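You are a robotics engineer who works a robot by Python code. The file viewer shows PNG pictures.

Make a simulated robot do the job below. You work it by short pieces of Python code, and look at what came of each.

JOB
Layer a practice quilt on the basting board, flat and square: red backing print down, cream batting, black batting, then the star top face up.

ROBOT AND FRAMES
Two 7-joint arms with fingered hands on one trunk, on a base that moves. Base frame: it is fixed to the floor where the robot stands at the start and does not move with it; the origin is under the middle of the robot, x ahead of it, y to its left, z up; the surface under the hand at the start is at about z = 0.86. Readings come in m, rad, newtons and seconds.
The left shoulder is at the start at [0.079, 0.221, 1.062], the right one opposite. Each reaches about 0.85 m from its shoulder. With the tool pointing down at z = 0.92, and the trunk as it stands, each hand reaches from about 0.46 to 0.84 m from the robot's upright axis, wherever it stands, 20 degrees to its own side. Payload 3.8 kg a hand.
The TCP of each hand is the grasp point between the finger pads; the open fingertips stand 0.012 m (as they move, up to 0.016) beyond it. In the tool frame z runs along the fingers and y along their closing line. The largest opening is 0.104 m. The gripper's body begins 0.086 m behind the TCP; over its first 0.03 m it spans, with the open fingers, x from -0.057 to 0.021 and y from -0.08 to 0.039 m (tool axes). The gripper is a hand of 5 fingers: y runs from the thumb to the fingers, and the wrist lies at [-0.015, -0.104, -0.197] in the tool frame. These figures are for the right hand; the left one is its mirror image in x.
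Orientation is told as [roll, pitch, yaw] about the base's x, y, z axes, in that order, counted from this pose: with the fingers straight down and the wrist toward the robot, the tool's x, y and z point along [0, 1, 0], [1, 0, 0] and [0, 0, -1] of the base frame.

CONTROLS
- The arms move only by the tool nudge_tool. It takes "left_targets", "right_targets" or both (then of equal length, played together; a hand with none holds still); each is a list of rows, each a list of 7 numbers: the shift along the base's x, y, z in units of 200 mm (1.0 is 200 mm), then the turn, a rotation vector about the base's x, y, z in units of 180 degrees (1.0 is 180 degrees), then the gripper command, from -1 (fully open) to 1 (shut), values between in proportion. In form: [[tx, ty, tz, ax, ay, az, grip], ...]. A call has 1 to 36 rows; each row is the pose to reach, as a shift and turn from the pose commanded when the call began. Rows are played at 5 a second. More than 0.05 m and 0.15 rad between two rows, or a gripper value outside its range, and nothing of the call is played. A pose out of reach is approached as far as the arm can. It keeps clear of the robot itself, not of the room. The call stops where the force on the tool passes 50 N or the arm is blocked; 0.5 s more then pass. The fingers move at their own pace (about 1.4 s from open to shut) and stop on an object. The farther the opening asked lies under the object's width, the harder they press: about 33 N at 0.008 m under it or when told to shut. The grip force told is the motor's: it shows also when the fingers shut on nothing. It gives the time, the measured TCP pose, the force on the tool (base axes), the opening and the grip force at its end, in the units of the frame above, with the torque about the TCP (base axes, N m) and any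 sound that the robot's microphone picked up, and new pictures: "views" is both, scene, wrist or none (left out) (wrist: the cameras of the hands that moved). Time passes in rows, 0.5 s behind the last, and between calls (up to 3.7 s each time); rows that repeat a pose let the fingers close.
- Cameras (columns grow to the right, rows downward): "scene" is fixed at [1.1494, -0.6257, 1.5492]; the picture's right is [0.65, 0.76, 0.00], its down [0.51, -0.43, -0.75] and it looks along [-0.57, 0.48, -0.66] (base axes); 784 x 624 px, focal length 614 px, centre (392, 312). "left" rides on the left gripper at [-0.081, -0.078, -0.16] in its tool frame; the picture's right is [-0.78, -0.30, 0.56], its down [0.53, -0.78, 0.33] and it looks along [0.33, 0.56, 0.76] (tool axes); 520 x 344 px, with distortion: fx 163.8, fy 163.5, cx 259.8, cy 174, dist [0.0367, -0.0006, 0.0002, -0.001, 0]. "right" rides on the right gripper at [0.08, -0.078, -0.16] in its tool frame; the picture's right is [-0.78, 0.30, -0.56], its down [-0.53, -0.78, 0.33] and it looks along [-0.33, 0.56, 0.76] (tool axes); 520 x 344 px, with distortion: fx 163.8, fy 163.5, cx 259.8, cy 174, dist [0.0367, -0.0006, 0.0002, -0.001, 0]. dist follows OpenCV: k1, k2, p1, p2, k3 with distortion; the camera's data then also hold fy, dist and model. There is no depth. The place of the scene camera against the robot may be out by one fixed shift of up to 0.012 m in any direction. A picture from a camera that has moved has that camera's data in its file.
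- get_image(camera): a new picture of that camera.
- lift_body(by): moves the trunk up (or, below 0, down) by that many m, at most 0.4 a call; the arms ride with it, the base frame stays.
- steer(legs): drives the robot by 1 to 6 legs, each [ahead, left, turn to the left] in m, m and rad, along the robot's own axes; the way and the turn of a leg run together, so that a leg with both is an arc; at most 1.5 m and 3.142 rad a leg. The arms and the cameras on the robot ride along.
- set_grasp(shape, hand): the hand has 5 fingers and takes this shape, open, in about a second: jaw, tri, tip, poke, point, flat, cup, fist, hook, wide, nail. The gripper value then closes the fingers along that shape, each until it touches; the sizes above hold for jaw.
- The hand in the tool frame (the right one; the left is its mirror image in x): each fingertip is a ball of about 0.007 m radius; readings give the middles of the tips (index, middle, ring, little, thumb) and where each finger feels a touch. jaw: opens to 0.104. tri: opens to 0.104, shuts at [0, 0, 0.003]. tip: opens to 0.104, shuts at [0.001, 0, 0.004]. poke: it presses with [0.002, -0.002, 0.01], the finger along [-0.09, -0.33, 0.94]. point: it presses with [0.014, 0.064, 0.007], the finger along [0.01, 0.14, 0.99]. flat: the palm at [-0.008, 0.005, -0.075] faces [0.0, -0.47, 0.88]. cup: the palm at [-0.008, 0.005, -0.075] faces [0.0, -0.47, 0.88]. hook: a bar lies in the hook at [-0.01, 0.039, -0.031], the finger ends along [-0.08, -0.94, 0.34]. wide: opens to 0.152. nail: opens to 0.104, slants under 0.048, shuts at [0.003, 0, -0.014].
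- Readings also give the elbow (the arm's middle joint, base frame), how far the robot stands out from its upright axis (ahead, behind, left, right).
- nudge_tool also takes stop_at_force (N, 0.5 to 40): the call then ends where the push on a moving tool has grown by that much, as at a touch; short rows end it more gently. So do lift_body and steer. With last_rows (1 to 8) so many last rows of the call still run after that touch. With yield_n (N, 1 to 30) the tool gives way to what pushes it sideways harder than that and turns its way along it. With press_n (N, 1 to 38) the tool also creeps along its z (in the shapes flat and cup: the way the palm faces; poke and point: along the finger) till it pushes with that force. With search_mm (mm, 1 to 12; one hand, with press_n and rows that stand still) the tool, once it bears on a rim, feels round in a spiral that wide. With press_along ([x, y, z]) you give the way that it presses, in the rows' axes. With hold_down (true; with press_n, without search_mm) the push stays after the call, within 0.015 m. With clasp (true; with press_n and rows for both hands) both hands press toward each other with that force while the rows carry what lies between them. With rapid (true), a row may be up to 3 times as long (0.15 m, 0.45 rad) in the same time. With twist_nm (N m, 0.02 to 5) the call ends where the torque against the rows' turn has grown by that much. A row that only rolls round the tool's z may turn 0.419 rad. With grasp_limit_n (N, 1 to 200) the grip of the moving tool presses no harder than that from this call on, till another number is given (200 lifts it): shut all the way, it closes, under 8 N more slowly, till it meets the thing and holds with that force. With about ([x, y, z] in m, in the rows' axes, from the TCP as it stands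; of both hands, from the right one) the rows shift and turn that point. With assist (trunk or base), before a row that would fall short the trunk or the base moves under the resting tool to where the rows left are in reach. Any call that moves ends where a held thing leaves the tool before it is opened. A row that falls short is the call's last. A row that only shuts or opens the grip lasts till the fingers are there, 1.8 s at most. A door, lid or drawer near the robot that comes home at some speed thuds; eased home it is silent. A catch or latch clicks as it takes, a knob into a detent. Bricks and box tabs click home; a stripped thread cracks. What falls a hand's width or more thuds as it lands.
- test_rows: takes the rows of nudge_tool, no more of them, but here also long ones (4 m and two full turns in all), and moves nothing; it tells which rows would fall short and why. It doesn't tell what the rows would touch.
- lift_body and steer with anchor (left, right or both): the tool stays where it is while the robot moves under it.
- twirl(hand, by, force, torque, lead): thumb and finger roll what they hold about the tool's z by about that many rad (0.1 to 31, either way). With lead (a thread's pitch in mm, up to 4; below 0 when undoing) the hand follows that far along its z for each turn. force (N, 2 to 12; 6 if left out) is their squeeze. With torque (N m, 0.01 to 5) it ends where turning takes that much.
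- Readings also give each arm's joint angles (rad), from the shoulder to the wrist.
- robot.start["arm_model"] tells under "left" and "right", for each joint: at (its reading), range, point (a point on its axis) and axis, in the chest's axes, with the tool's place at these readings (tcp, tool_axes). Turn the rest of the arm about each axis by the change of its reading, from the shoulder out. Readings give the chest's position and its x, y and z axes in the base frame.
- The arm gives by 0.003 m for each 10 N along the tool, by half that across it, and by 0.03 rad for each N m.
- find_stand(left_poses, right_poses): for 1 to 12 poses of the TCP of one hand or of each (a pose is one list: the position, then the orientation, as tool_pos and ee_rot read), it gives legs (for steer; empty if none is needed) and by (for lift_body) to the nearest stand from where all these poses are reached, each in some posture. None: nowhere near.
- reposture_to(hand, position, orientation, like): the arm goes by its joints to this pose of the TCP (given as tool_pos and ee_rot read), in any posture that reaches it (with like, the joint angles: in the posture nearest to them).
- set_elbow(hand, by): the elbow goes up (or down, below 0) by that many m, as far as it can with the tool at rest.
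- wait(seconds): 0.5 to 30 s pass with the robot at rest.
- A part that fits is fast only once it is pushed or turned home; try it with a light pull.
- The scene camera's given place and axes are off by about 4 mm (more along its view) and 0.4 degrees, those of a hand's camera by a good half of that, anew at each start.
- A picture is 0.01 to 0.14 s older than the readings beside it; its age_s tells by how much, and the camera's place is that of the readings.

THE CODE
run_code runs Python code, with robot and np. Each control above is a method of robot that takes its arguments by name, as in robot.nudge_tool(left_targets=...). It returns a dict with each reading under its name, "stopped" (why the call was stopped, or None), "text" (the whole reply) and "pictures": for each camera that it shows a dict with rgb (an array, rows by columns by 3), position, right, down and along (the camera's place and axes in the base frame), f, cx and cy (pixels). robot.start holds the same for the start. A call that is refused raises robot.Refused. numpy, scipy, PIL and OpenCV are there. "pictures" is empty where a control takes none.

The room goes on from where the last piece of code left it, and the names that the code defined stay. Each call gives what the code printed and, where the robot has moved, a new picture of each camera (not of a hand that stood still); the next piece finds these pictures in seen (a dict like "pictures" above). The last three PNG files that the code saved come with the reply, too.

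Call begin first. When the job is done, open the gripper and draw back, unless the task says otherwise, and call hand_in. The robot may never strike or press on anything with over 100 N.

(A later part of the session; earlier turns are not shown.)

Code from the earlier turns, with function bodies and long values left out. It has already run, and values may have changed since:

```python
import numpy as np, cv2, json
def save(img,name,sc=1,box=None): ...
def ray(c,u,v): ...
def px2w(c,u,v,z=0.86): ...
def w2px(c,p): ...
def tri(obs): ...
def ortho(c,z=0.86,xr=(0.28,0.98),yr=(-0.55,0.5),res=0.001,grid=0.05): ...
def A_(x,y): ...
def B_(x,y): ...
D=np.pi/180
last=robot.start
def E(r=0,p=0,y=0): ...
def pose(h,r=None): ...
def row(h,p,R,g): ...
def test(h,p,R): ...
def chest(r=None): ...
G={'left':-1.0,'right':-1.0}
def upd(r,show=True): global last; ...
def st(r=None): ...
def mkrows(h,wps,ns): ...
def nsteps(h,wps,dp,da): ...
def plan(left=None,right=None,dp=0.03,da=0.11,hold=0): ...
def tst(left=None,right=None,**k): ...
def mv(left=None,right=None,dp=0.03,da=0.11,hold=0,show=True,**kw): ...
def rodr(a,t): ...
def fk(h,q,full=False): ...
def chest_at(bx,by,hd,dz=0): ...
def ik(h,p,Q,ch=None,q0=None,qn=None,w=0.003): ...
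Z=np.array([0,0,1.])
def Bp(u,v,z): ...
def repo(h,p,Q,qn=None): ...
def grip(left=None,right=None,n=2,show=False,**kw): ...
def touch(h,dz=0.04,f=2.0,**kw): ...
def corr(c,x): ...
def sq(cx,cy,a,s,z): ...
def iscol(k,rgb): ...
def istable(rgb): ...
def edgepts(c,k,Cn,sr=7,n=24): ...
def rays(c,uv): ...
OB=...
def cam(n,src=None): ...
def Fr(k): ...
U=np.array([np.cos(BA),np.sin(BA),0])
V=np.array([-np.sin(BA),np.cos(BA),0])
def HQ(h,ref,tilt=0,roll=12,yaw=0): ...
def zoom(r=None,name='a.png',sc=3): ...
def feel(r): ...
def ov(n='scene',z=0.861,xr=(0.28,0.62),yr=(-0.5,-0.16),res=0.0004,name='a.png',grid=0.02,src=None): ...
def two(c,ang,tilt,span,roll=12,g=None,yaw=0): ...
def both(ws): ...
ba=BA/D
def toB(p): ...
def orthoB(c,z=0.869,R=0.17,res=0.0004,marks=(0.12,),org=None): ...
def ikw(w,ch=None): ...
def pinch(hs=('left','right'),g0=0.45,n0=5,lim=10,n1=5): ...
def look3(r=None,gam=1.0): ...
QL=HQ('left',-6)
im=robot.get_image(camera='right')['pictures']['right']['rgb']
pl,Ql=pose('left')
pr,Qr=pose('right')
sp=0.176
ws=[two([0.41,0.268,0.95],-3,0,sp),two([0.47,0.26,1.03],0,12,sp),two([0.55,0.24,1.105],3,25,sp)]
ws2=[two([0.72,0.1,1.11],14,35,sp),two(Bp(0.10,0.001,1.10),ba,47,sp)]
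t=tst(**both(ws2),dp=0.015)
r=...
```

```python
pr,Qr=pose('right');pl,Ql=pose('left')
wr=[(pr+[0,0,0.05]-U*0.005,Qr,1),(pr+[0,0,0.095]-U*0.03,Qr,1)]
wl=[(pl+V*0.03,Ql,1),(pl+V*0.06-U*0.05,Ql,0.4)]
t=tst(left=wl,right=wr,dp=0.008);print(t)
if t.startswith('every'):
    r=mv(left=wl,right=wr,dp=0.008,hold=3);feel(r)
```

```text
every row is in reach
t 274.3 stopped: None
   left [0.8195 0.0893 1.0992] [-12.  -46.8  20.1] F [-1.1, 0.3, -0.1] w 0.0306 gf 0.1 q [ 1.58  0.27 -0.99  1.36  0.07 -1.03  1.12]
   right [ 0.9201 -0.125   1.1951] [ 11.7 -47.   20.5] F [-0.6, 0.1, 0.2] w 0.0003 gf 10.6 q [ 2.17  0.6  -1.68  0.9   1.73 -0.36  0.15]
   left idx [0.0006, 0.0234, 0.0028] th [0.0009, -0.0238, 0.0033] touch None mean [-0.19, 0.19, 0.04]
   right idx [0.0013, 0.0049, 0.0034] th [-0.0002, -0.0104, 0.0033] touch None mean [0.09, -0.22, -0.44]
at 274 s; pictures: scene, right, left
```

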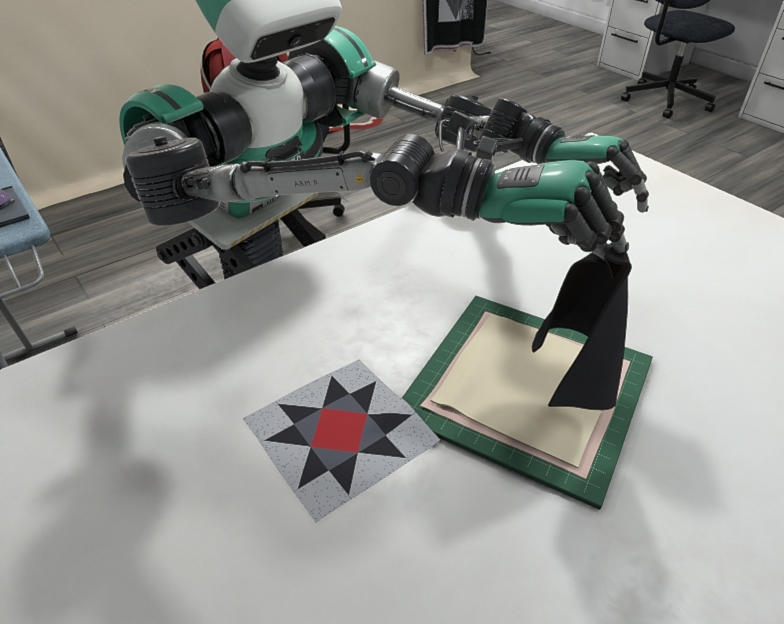

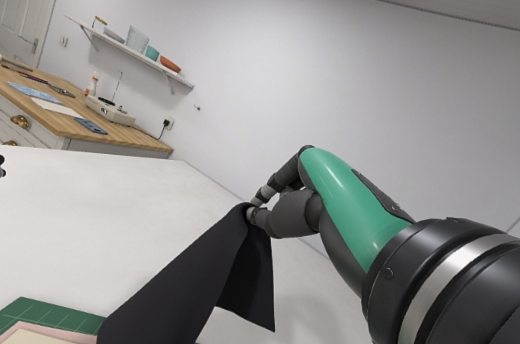

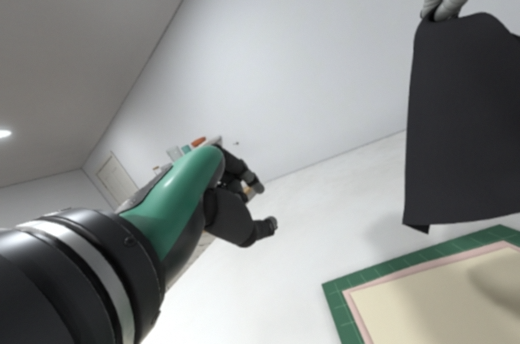

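```python
QD=HQ('right',0,28,35)
wl=[([0.66,0.36,1.10],HQ('left',10,25),0.4),([0.55,0.50,1.03],HQ('left',0,10,10),0.4)]
wr=[([0.78,0.05,1.19],HQ('right',12,38,22),1),([0.63,0.26,1.175],QD,1)]
print(ik('right',wr[1][0],QD))
print(tst(left=wl,dp=0.03))
r=mv(left=wl,dp=0.03)
t=tst(right=wr,dp=0.015);print(t)
if t.startswith('every'):
    r=mv(right=wr,dp=0.015,hold=3);feel(r)
```

```text
(array([ 1.9223, -0.1918, -1.0898,  1.1724,  0.4248, -1.3058,  1.5215]), np.float64(2.9875179231759162e-05), np.float64(0.0001566805116908276), array([ 0.4423, -0.1599,  1.1156]))
every row is in reach
t 279.0 stopped: None
   left [0.5507 0.4982 1.032 ] [-10.  -10.3   0.3] F [0.4, -0.2, 0.2] w 0.0307 gf 0.0 q [ 1.46  1.22 -0.61  1.24  1.61 -1.36 -0.24]
   right [ 0.9202 -0.1251  1.195 ] [ 11.7 -47.   20.5] F [-0.2, -0.2, -0.8] w 0.0003 gf 9.7 q [ 2.2   0.6  -1.7   0.9   1.76 -0.36  0.15]
every row is in reach
t 286.5 stopped: None
   left [0.5514 0.4995 1.0317] [-10.  -10.3   0.3] F [0.8, -0.1, 0.4] w 0.0307 gf 0.1 q [ 1.46  1.21 -0.61  1.23  1.61 -1.36 -0.24]
   right [0.6292 0.2607 1.1748] [ 35.2 -27.8   0. ] F [0.4, 0.8, 0.2] w 0.0003 gf 9.8 q [ 2.37 -0.1  -1.64  1.18  0.96 -1.06  1.84]
   left idx [0.0006, 0.0234, 0.0028] th [0.0009, -0.0238, 0.0033] touch None mean [-0.26, -0.17, -0.03]
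   right idx [0.0013, 0.0049, 0.0034] th [-0.0002, -0.0104, 0.0033] touch None mean [-0.1, -0.17, 0.13]
at 287 s; pictures: scene, right, left
```

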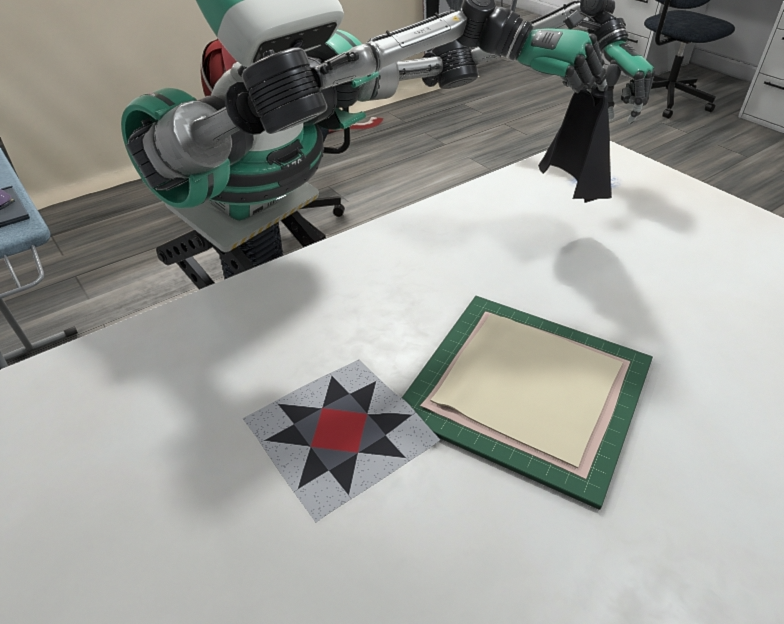

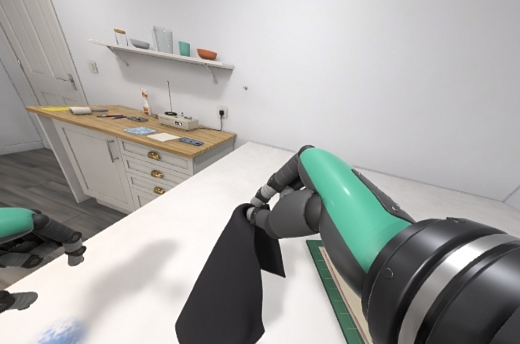

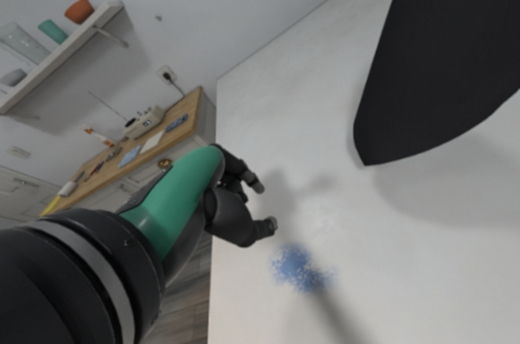

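```python
cs,cr,cl=cam('scene'),cam('right'),cam('left')
g_=lambda a,k=0.55:255*(a/255.)**k
save(g_(seen['scene']['rgb']),'a.png',6,(510,60,650,220));save(g_(seen['right']['rgb']),'b.png',5,(150,180,330,344));save(g_(seen['left']['rgb']),'c.png',4,(320,0,520,200))
print('low',tri([(cs,585,203),(cl,364,165)]))
print('far right',tri([(cs,611,198),(cr,285,277)]))
```

```text
low (array([0.611 , 0.3432, 0.9169]), [np.float64(8.590873600048735e-05), np.float64(8.590873600043789e-05)])
far right (array([0.6978, 0.2122, 1.009 ]), [np.float64(0.031044589969752782), np.float64(0.031044589969752727)])
at 287 s; pictures: a.png, b.png, c.png
```

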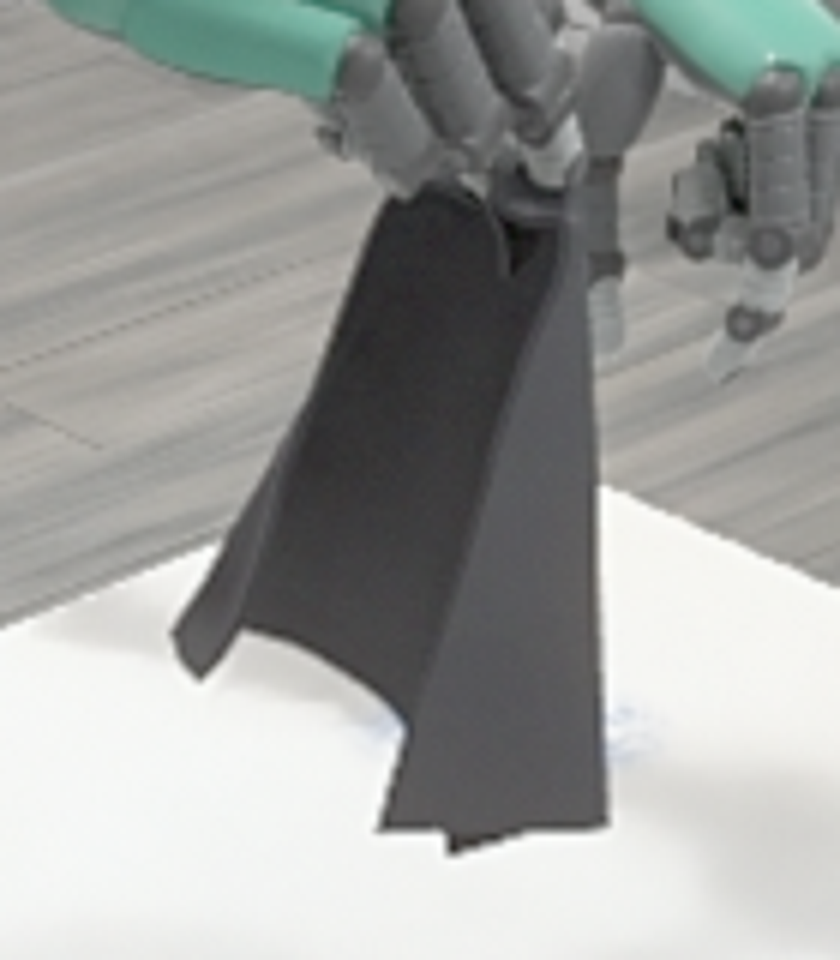

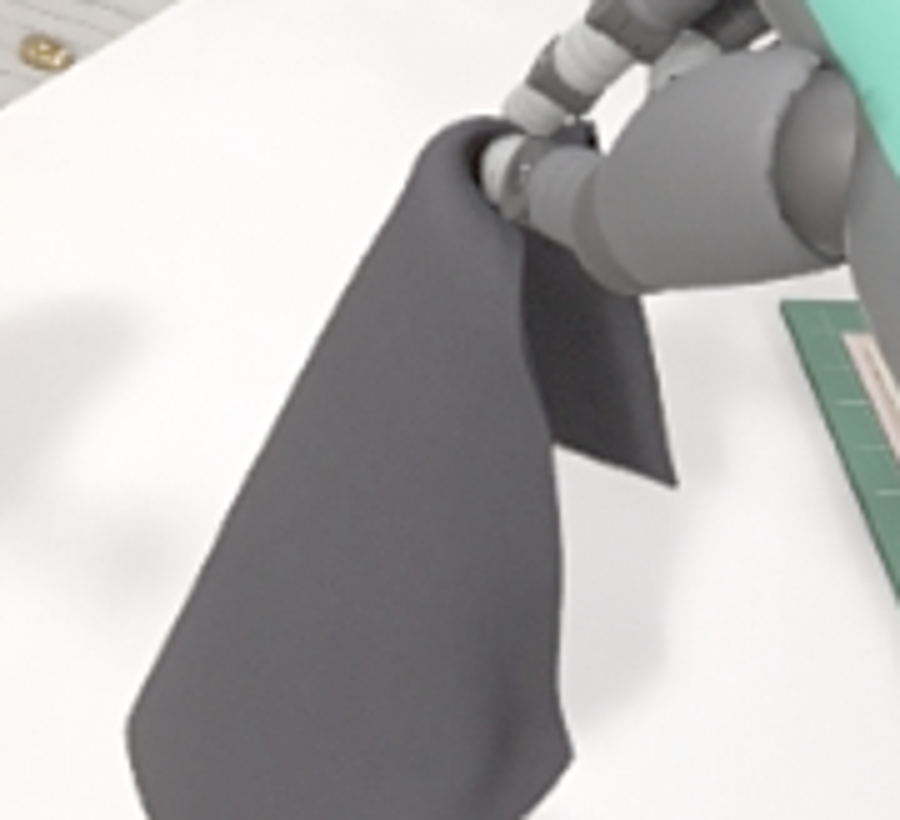

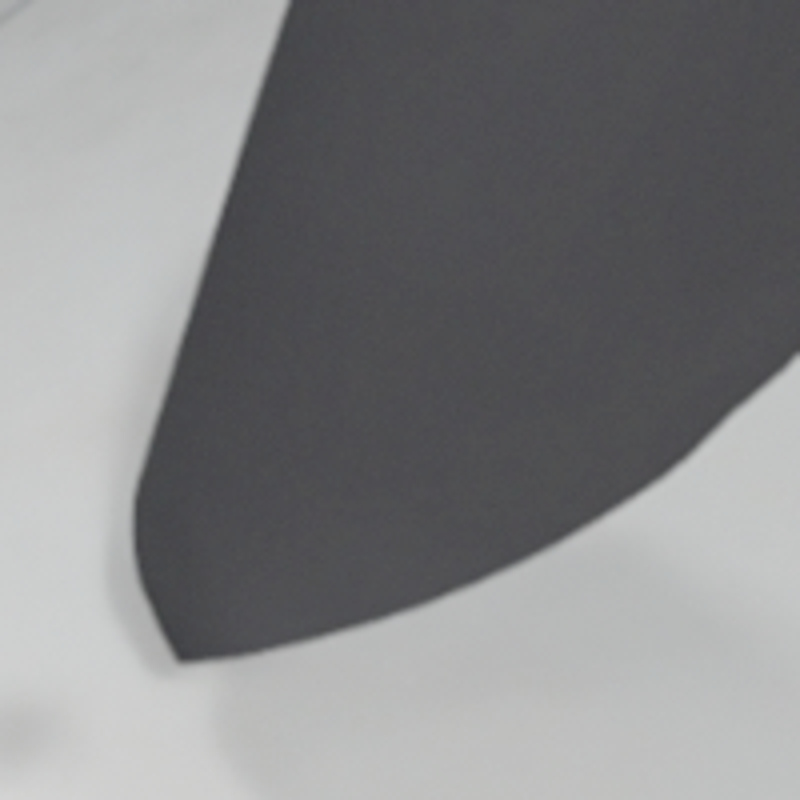

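```python
print(tri([(cs,573,198),(cr,285,277)]),tri([(cs,543,173),(cr,264,331)]))
T0=np.array([0.615,0.343,0.862]);e_=np.array([-0.342,-0.94,0])
Pd=lambda d,h:T0+e_*d+Z*h
wr=[([0.629,0.258,1.125],QD,1),([0.605,0.24,1.108],QD,1),(Pd(0.145,0.222),HQ('right',5,24,30),1),(Pd(0.19,0.175),HQ('right',10,18,25),1)]
t=tst(right=wr,dp=0.01);print(t)
if t.startswith('every'):
    r=mv(right=wr,dp=0.01,hold=2,views='both');feel(r)
    save(g_(r['pictures']['scene']['rgb']),'a.png',5,(450,90,650,270))
    save(g_(robot.get_image(camera='left')['pictures']['left']['rgb']),'c.png',3,(200,0,520,300))
```

```text
(array([0.6688, 0.1964, 1.0103]), [np.float64(0.0016947924247973315), np.float64(0.001694792424797049)]) (array([0.5873, 0.2154, 1.0167]), [np.float64(0.001666058926632301), np.float64(0.0016660589266323641)])
every row is in reach
t 293.5 stopped: None
   left [0.5516 0.4995 1.0316] [-10.  -10.3   0.3] F [-0.1, -0.6, -0.2] w 0.0307 gf 0.0 q [ 1.44  1.22 -0.62  1.23  1.61 -1.34 -0.24]
   right [0.5492 0.1624 1.0354] [ 24.8 -18.   10.1] F [0.4, 0.0, -0.6] w 0.0003 gf 10.3 q [ 2.13  0.26 -1.57  1.85  0.88 -1.28  1.88]
   left idx [0.0006, 0.0234, 0.0028] th [0.0009, -0.0238, 0.0033] touch None mean [0.46, -0.15, -0.02]
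   right idx [0.0013, 0.0049, 0.0034] th [-0.0002, -0.0104, 0.0033] touch None mean [-0.05, -0.37, -0.06]
at 294 s; pictures: scene, right, a.png, c.png
```

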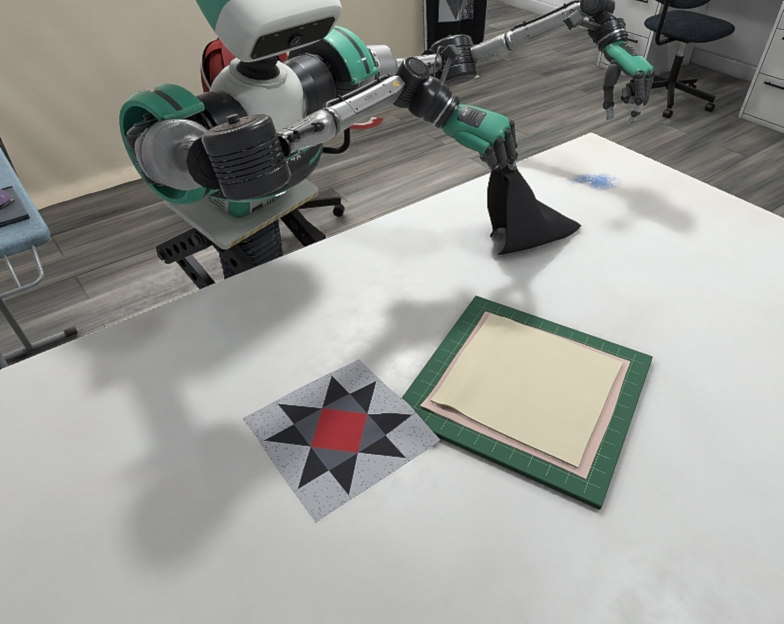

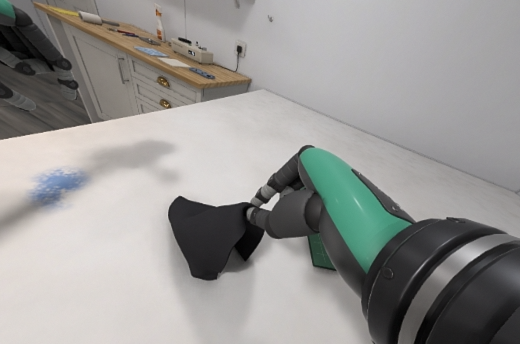

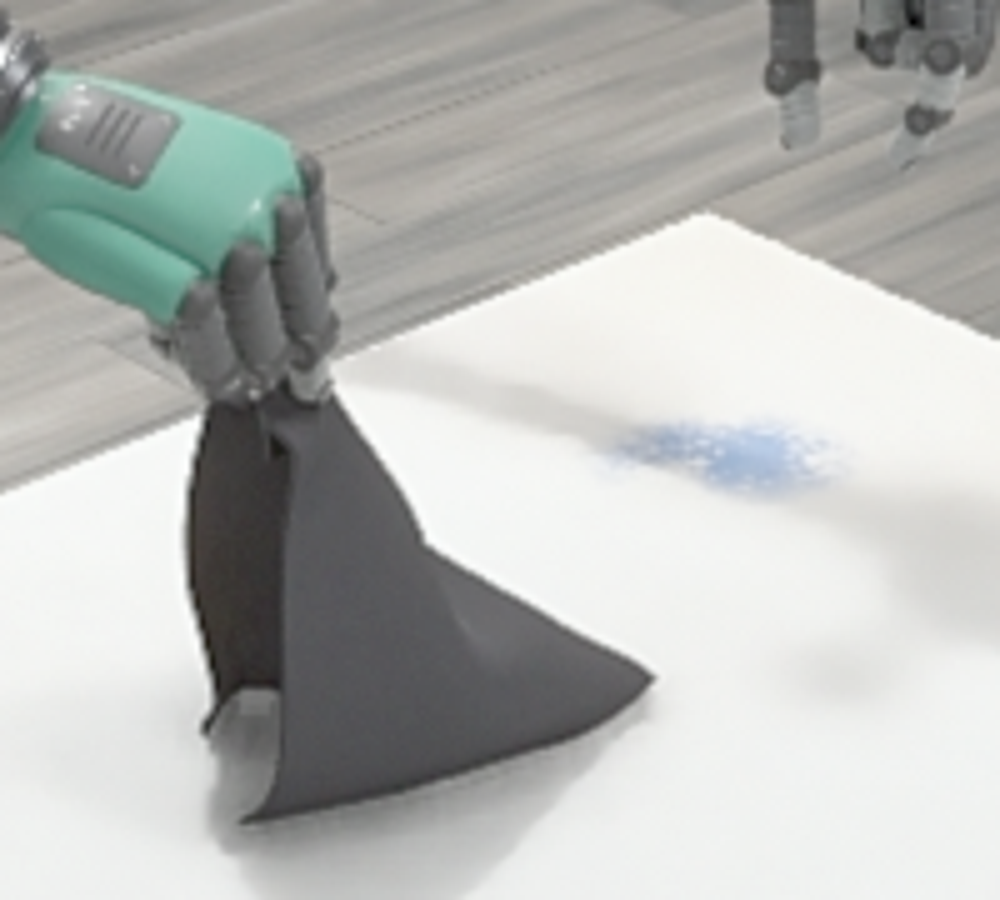

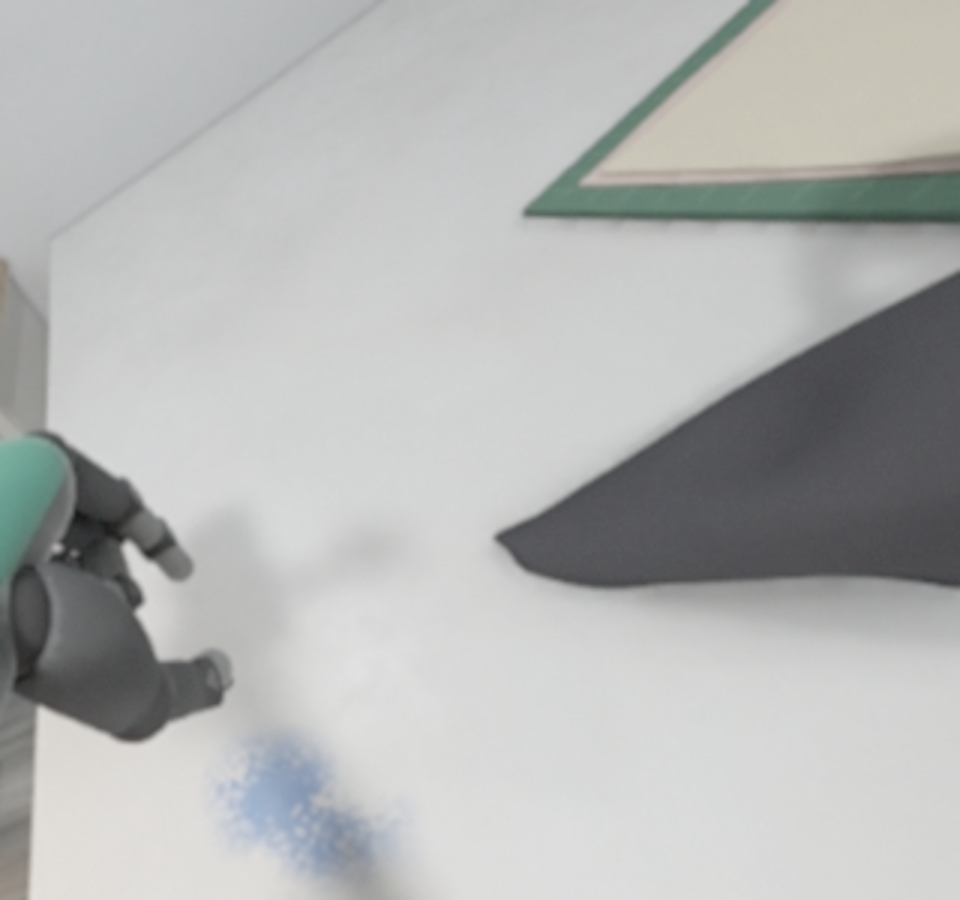

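```python
wr=[([0.575,0.21,1.09],HQ('right',5,20,28),1),([0.58,0.21,1.165],HQ('right',0,20,28),1)]
t=tst(right=wr,dp=0.012);print(t)
if t.startswith('every'):
    r=mv(right=wr,dp=0.012,hold=2)
for Qs in (HQ('right',-10,10,25),HQ('right',0,10,20)):
    wA=[([0.49,-0.12,1.15],Qs,1)]
    wB=[([0.49,-0.10,1.125],Qs,1),([0.50,0.0,1.105],Qs,1),([0.515,0.08,1.08],Qs,1),([0.53,0.16,1.03],Qs,1),([0.545,0.23,0.97],Qs,1),([0.565,0.31,0.90],Qs,1)]
    print(tst(right=wA+wB,dp=0.045))
```

```text
every row is in reach
t 302.1 stopped: None
   left [0.5514 0.4993 1.0319] [-10.  -10.3   0.3] F [1.2, -0.3, -0.6] w 0.0307 gf 0.1 q [ 1.43  1.22 -0.62  1.23  1.61 -1.34 -0.24]
   right [0.5808 0.2114 1.1651] [ 28.  -20.3   0. ] F [0.3, 1.2, -0.2] w 0.0003 gf 10.7 q [ 2.28  0.   -1.44  1.39  0.99 -1.38  1.76]
right hand would fall short: row 23 (row 23: joint 2 at its end (1 is at the shoulder); short by 0.016 m and 0.0 rad; no clear posture reaches the last pose from here; it does with the base 0.071 m ahead and 0.071 to the left; it does with the tool turned by [0.192, 0.14, 0.105] rad about the base axes; with assist the robot looks for a place from which the rows are in reach)
right hand would fall short: row 23 (row 23: joint 2 at its end (1 is at the shoulder); short by 0.005 m and 0.0 rad; the last pose is in reach with the trunk moved by -0.05 m; with assist the robot looks for a place from which the rows are in reach)
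at 303 s; pictures: scene, right
```

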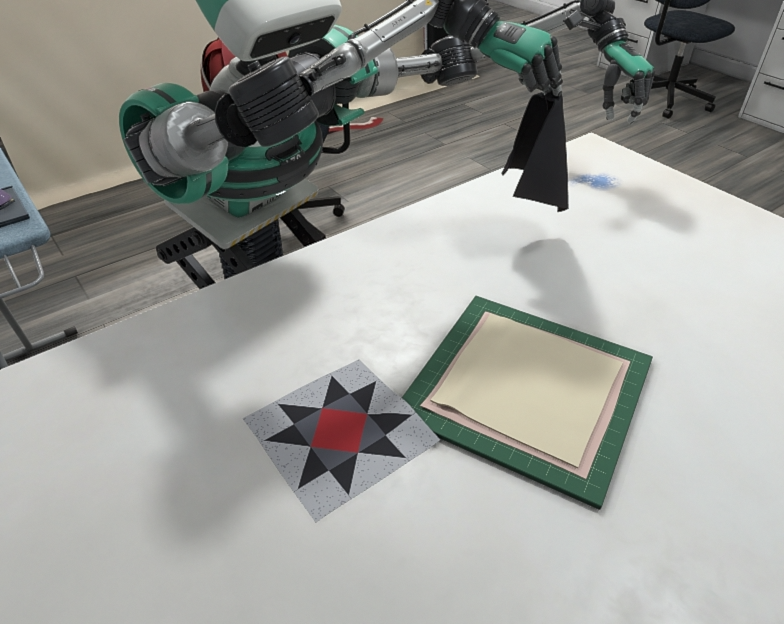

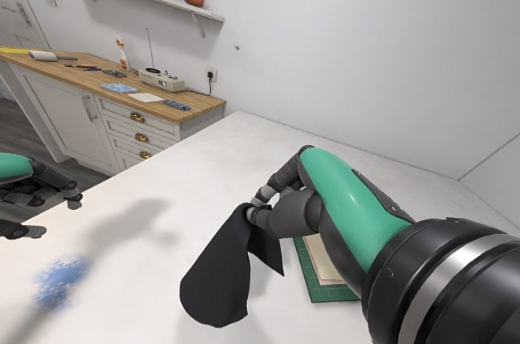

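```python
Qs=HQ('right',-5,10,20)
wA=[([0.49,-0.13,1.15],Qs,1)]
wB=[([0.49,-0.11,1.125],Qs,1),([0.50,-0.02,1.105],Qs,1),([0.515,0.06,1.08],Qs,1),([0.53,0.14,1.03],HQ('right',0,10,18),1)]
wC=[([0.545,0.21,0.97],HQ('right',5,10,15),1),([0.56,0.27,0.92],HQ('right',10,10,15),1)]
t=tst(right=wA+wB+wC,dp=0.045);print(t)
if t.startswith('every'):
    r=mv(right=wA,dp=0.015,hold=3,views='scene');save(g_(r['pictures']['scene']['rgb']),'a.png',3,(250,60,560,340))
    r=mv(right=wB,dp=0.01,hold=2,views='scene');save(g_(r['pictures']['scene']['rgb']),'b.png',4,(330,100,600,340))
```

```text
every row is in reach
t 308.1 stopped: None
   left [0.5516 0.4994 1.0316] [-10.  -10.3   0.3] F [-0.1, -0.4, -0.4] w 0.0307 gf 0.1 q [ 1.44  1.22 -0.62  1.23  1.61 -1.34 -0.24]
   right [ 0.4896 -0.1299  1.1512] [20.1 -9.7 -5. ] F [0.2, -0.1, -0.2] w 0.0003 gf 9.8 q [ 2.31  1.01 -1.13  2.31  1.52 -1.74  1.66]
t 315.8 stopped: None
   left [0.5516 0.4993 1.0318] [-10.  -10.3   0.3] F [-0.2, 0.0, -0.3] w 0.0307 gf 0.1 q [ 1.45  1.22 -0.61  1.23  1.61 -1.35 -0.24]
   right [0.5314 0.1397 1.0282] [18.  -9.8 -0.1] F [0.3, 0.6, -0.7] w 0.0003 gf 10.0 q [ 2.2   0.17 -1.54  1.78  1.09 -1.54  1.93]
at 316 s; pictures: scene, right, a.png, b.png
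```

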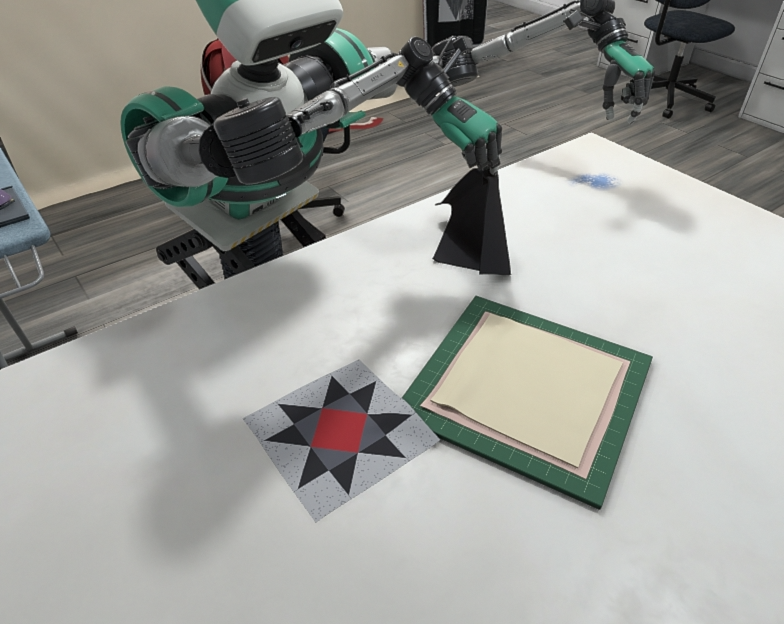

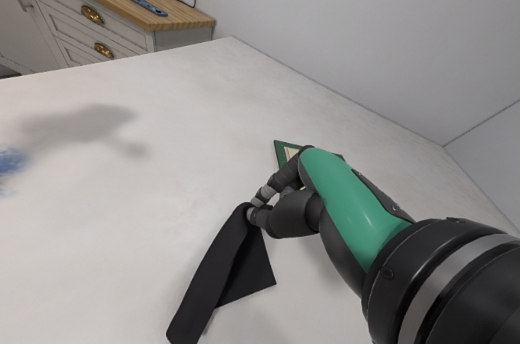

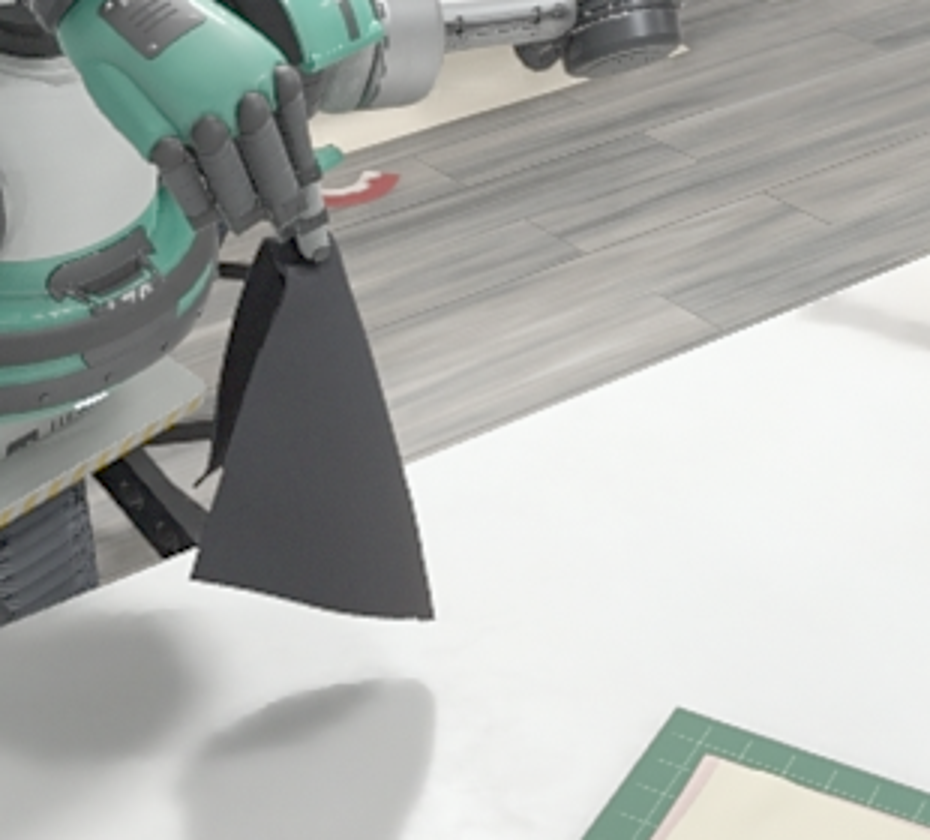

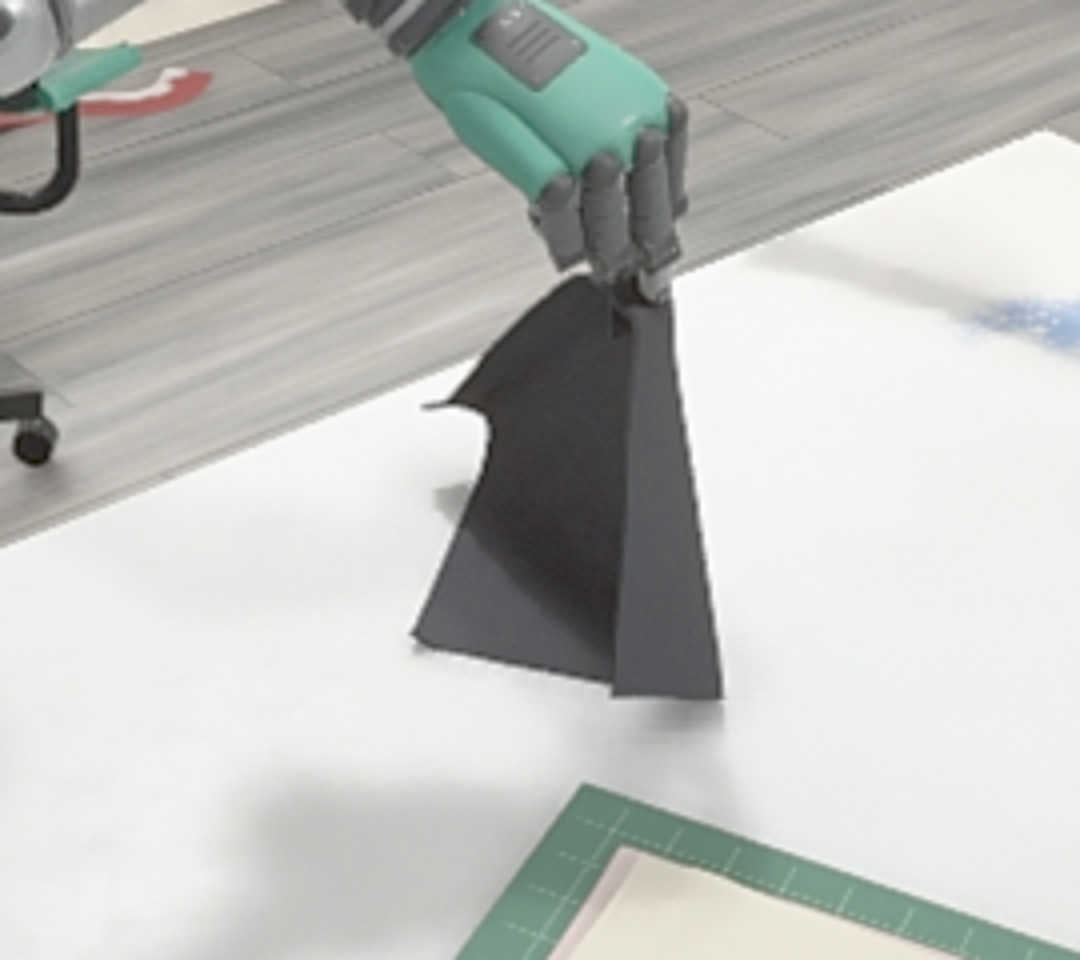

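```python
r=mv(right=wC,dp=0.008,hold=2,views='scene');save(g_(r['pictures']['scene']['rgb']),'b.png',4,(380,120,650,340))
```

```text
t 322.0 stopped: None
   left [0.5517 0.4996 1.0315] [-10.  -10.3   0.3] F [1.0, 0.1, -0.9] w 0.0307 gf 0.0 q [ 1.43  1.22 -0.62  1.23  1.61 -1.34 -0.24]
   right [0.5607 0.2708 0.9227] [ 15.1 -10.3  10.1] F [-0.4, 0.3, -0.3] w 0.0003 gf 9.9 q [ 1.88 -0.22 -1.61  1.23  0.83 -1.28  1.7 ]
at 322 s; pictures: scene, right, b.png
```

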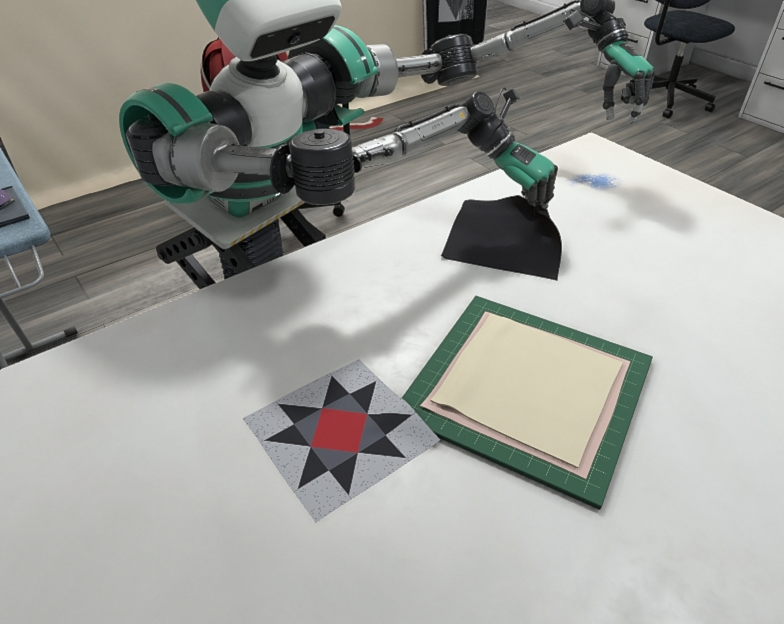

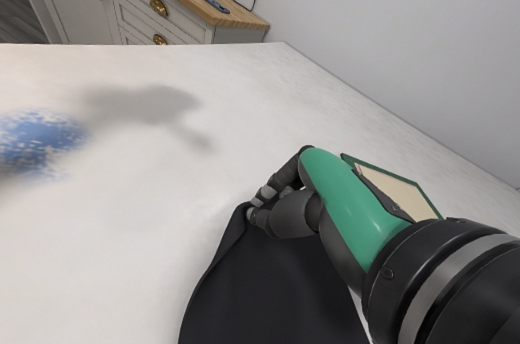

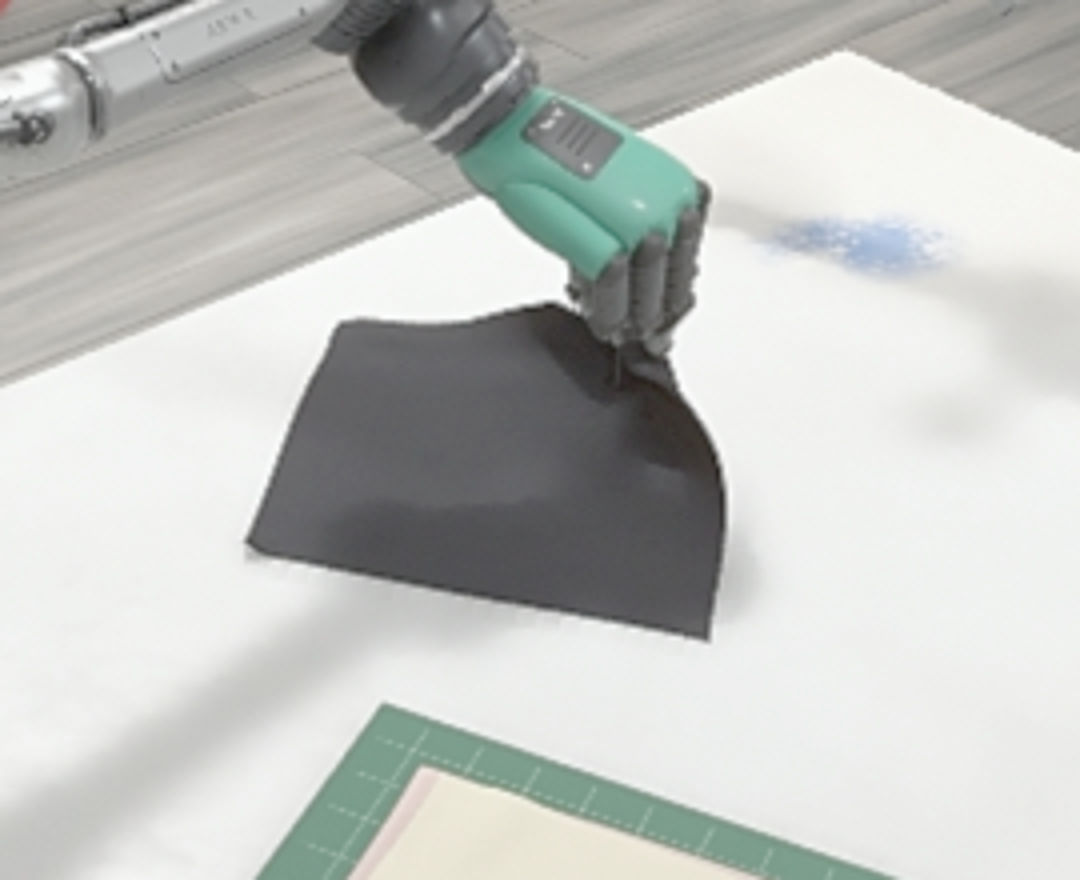

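```python
pr,Qr=pose('right')
r=mv(right=(pr+[0.004,0.012,-0.015],Qr,1),dp=0.005)
r=grip(right=0.3,n=4)
pr,Qr=pose('right')
r=mv(right=[(pr+[0.005,0.015,0.02],Qr,0.3),(pr+[0.0,0.0,0.07],Qr,0.3)],dp=0.008,hold=1,views='scene');save(g_(r['pictures']['scene']['rgb']),'b.png',4,(380,120,650,340))
r=mv(right=([0.52,-0.06,1.0],HQ('right',20,5,12),0.4),left=([0.52,0.36,1.0],HQ('left',20,5,12),0.4),dp=0.03,hold=2,views='both')
for n,nm in (('scene','a.png'),('right','c.png')):
    im=ortho(cam(n,r['pictures']),0.863,(0.32,0.74),(-0.04,0.38),0.0005,0.02);save(255*(im/255.)**0.7,nm)
```

```text
t 323.2 stopped: None
   left [0.5516 0.4994 1.0317] [-10.  -10.3   0.3] F [-0.6, 0.0, -0.1] w 0.0307 gf 0.0 q [ 1.43  1.22 -0.62  1.23  1.61 -1.34 -0.24]
   right [0.564  0.2823 0.9067] [ 15.1 -10.3  10.1] F [0.4, 0.5, -0.6] w 0.0003 gf 10.1 q [ 1.86 -0.27 -1.62  1.15  0.81 -1.25  1.68]
t 327.5 stopped: None
   left [0.5515 0.4994 1.0317] [-10.  -10.3   0.3] F [-0.7, 0.0, 0.6] w 0.0307 gf 0.0 q [ 1.44  1.22 -0.62  1.23  1.61 -1.34 -0.24]
   right [0.5643 0.2833 0.9767] [ 15.2 -10.3  10.1] F [-0.3, 0.2, 0.1] w 0.0329 gf 0.1 q [ 1.96 -0.28 -1.52  1.11  0.9  -1.31  1.59]
t 331.3 stopped: None
   left [0.5186 0.3593 0.9986] [-12.   -5.   19.9] F [0.0, 0.2, 0.5] w 0.0307 gf 0.1 q [ 1.24  1.47 -0.65  1.98  1.39 -1.21  0.69]
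   right [ 0.519  -0.061   1.0001] [11.7 -5.2 20. ] F [0.4, -0.7, -0.9] w 0.0296 gf 0.1 q [ 1.96  0.96 -1.33  2.34  1.24 -1.38  1.35]
at 331 s; pictures: scene, right, left, b.png, a.png, c.png
```

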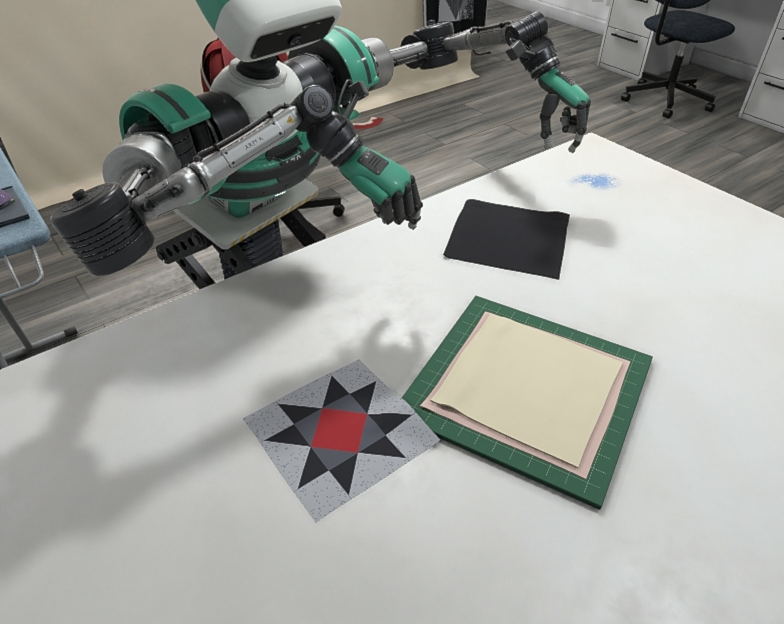

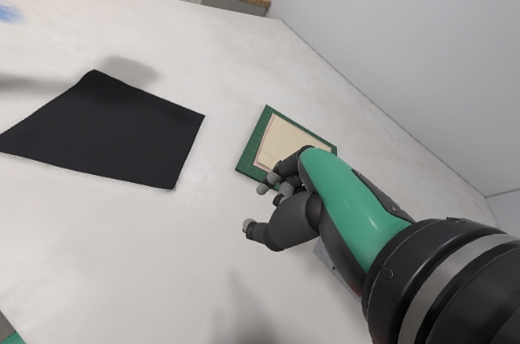

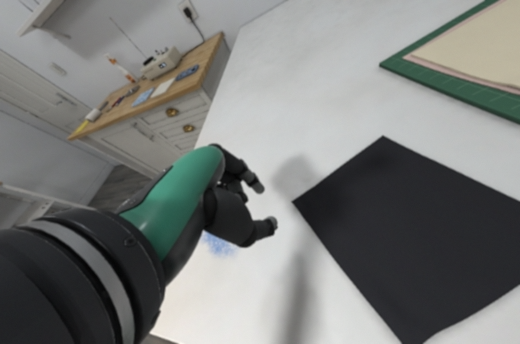

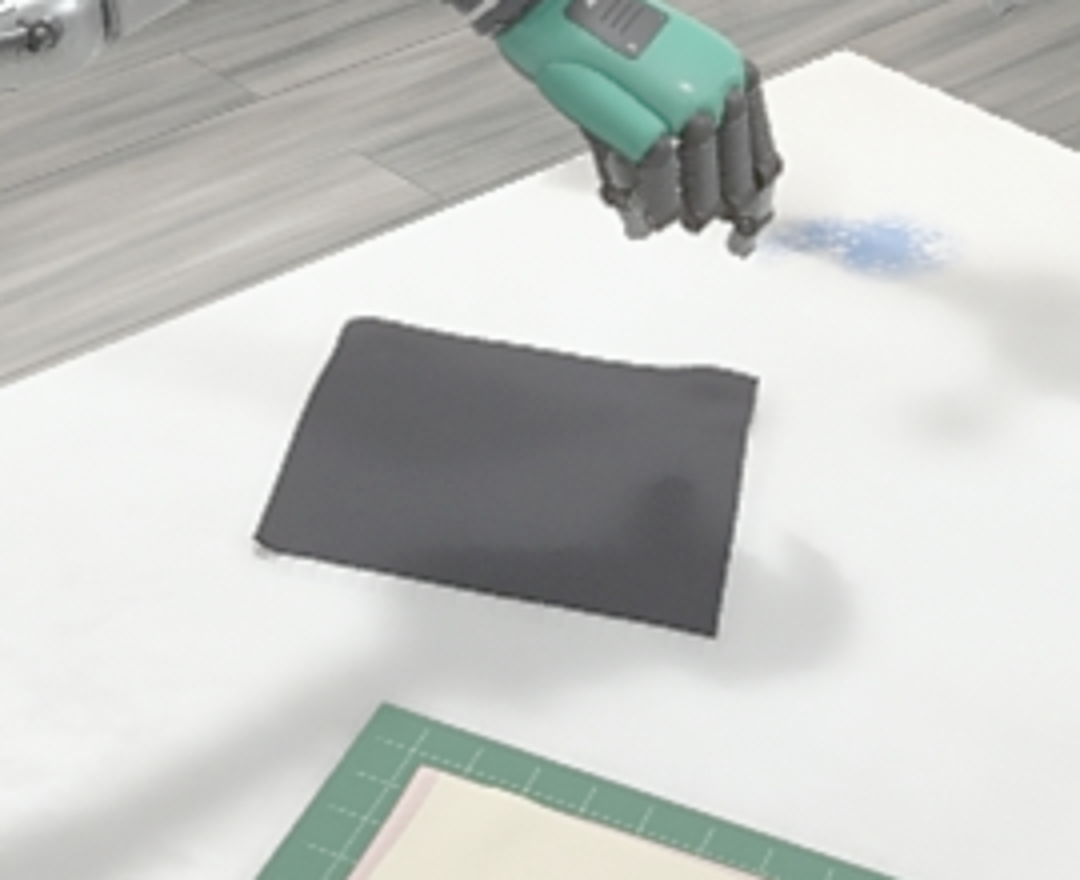

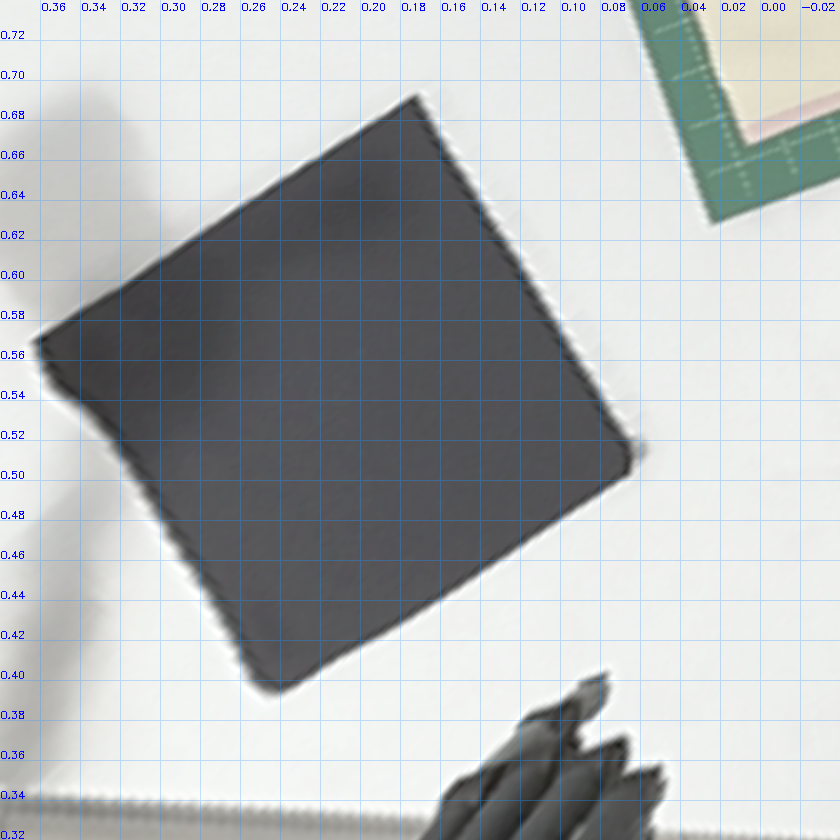

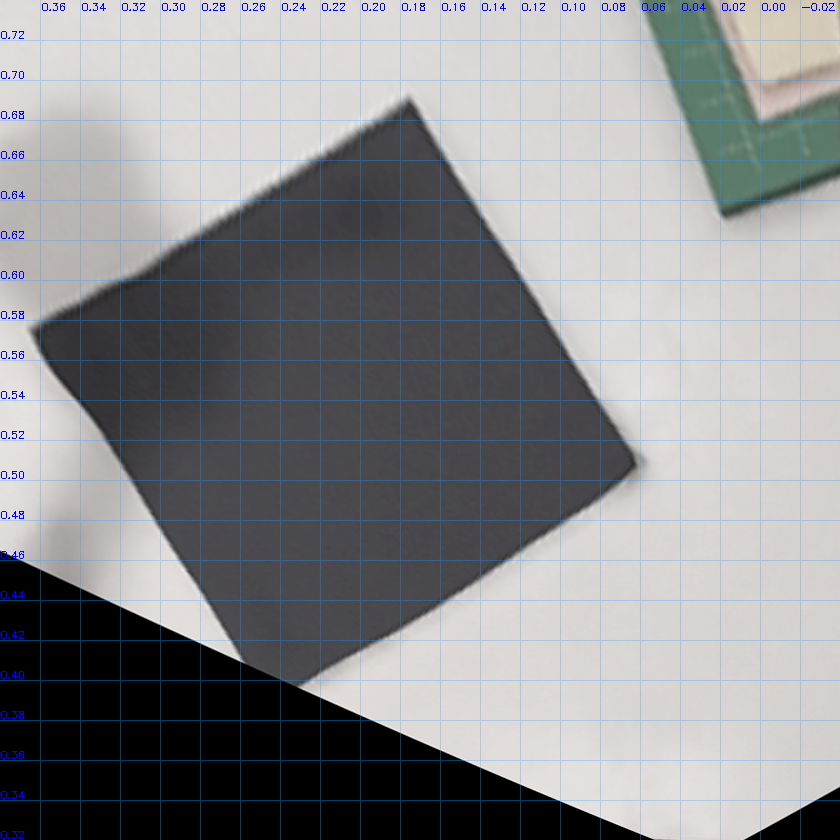

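```python
save(orthoB(cam('scene'),z=0.873,marks=(0.11,)),'a.png')
OB['black'][:3]=[0.541,0.209,32.7*D];Kp=Fr('black');ka=32.7
r=upd(robot.set_grasp(shape='tri',hand='left'),False);G['left']=-1
def two2(c,ang,tilt,span,g=None,rl=2,rr=19):
    c=np.array(c,float);v=np.array([-np.sin(ang*D),np.cos(ang*D),0])
    return (c+v*span/2,HQ('left',ang,tilt,rl),g),(c-v*span/2,HQ('right',ang,tilt,rr),g)
ws=[two2(Kp(0.081,0,0.95),ka,0,0.19,g=0.42),two2(Kp(0.081,-0.001,0.895),ka,0,0.176,g=0.42)]
t=tst(**both(ws),dp=0.025);print(t)
if t.startswith('every'):
    r=mv(**both(ws),dp=0.025,hold=1)
    r=mv(**both([two2(Kp(0.081,-0.001,0.882),ka,0,0.176,g=0.42)]),dp=0.006,hold=2,views='both');look3(r,0.6)
```

```text
every row is in reach
t 335.7 stopped: None
   left [0.5626 0.3261 0.8934] [-2.2 -0.2 32.5] F [0.8, -0.1, -0.1] w 0.0293 gf 0.0 q [ 1.25  1.14 -0.86  1.94  0.88 -1.46  1.03]
   right [0.6587 0.1805 0.8962] [19.2  0.1 32.7] F [-0.1, -0.2, 0.3] w 0.0286 gf 0.2 q [ 1.74  0.12 -1.45  1.14  1.27 -0.96  0.83]
t 336.8 stopped: None
   left [0.56   0.3264 0.8836] [-1.8  0.6 33.1] F [0.1, 0.3, 0.6] w 0.0292 gf 0.0 q [ 1.23  1.13 -0.87  1.94  0.87 -1.46  1.04]
   right [0.6565 0.1769 0.8805] [19.2  0.1 32.7] F [0.2, 0.6, -0.3] w 0.0286 gf 0.0 q [ 1.72  0.14 -1.46  1.17  1.25 -0.94  0.84]
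at 337 s; pictures: scene, right, left, a.png, b.png, c.png
```

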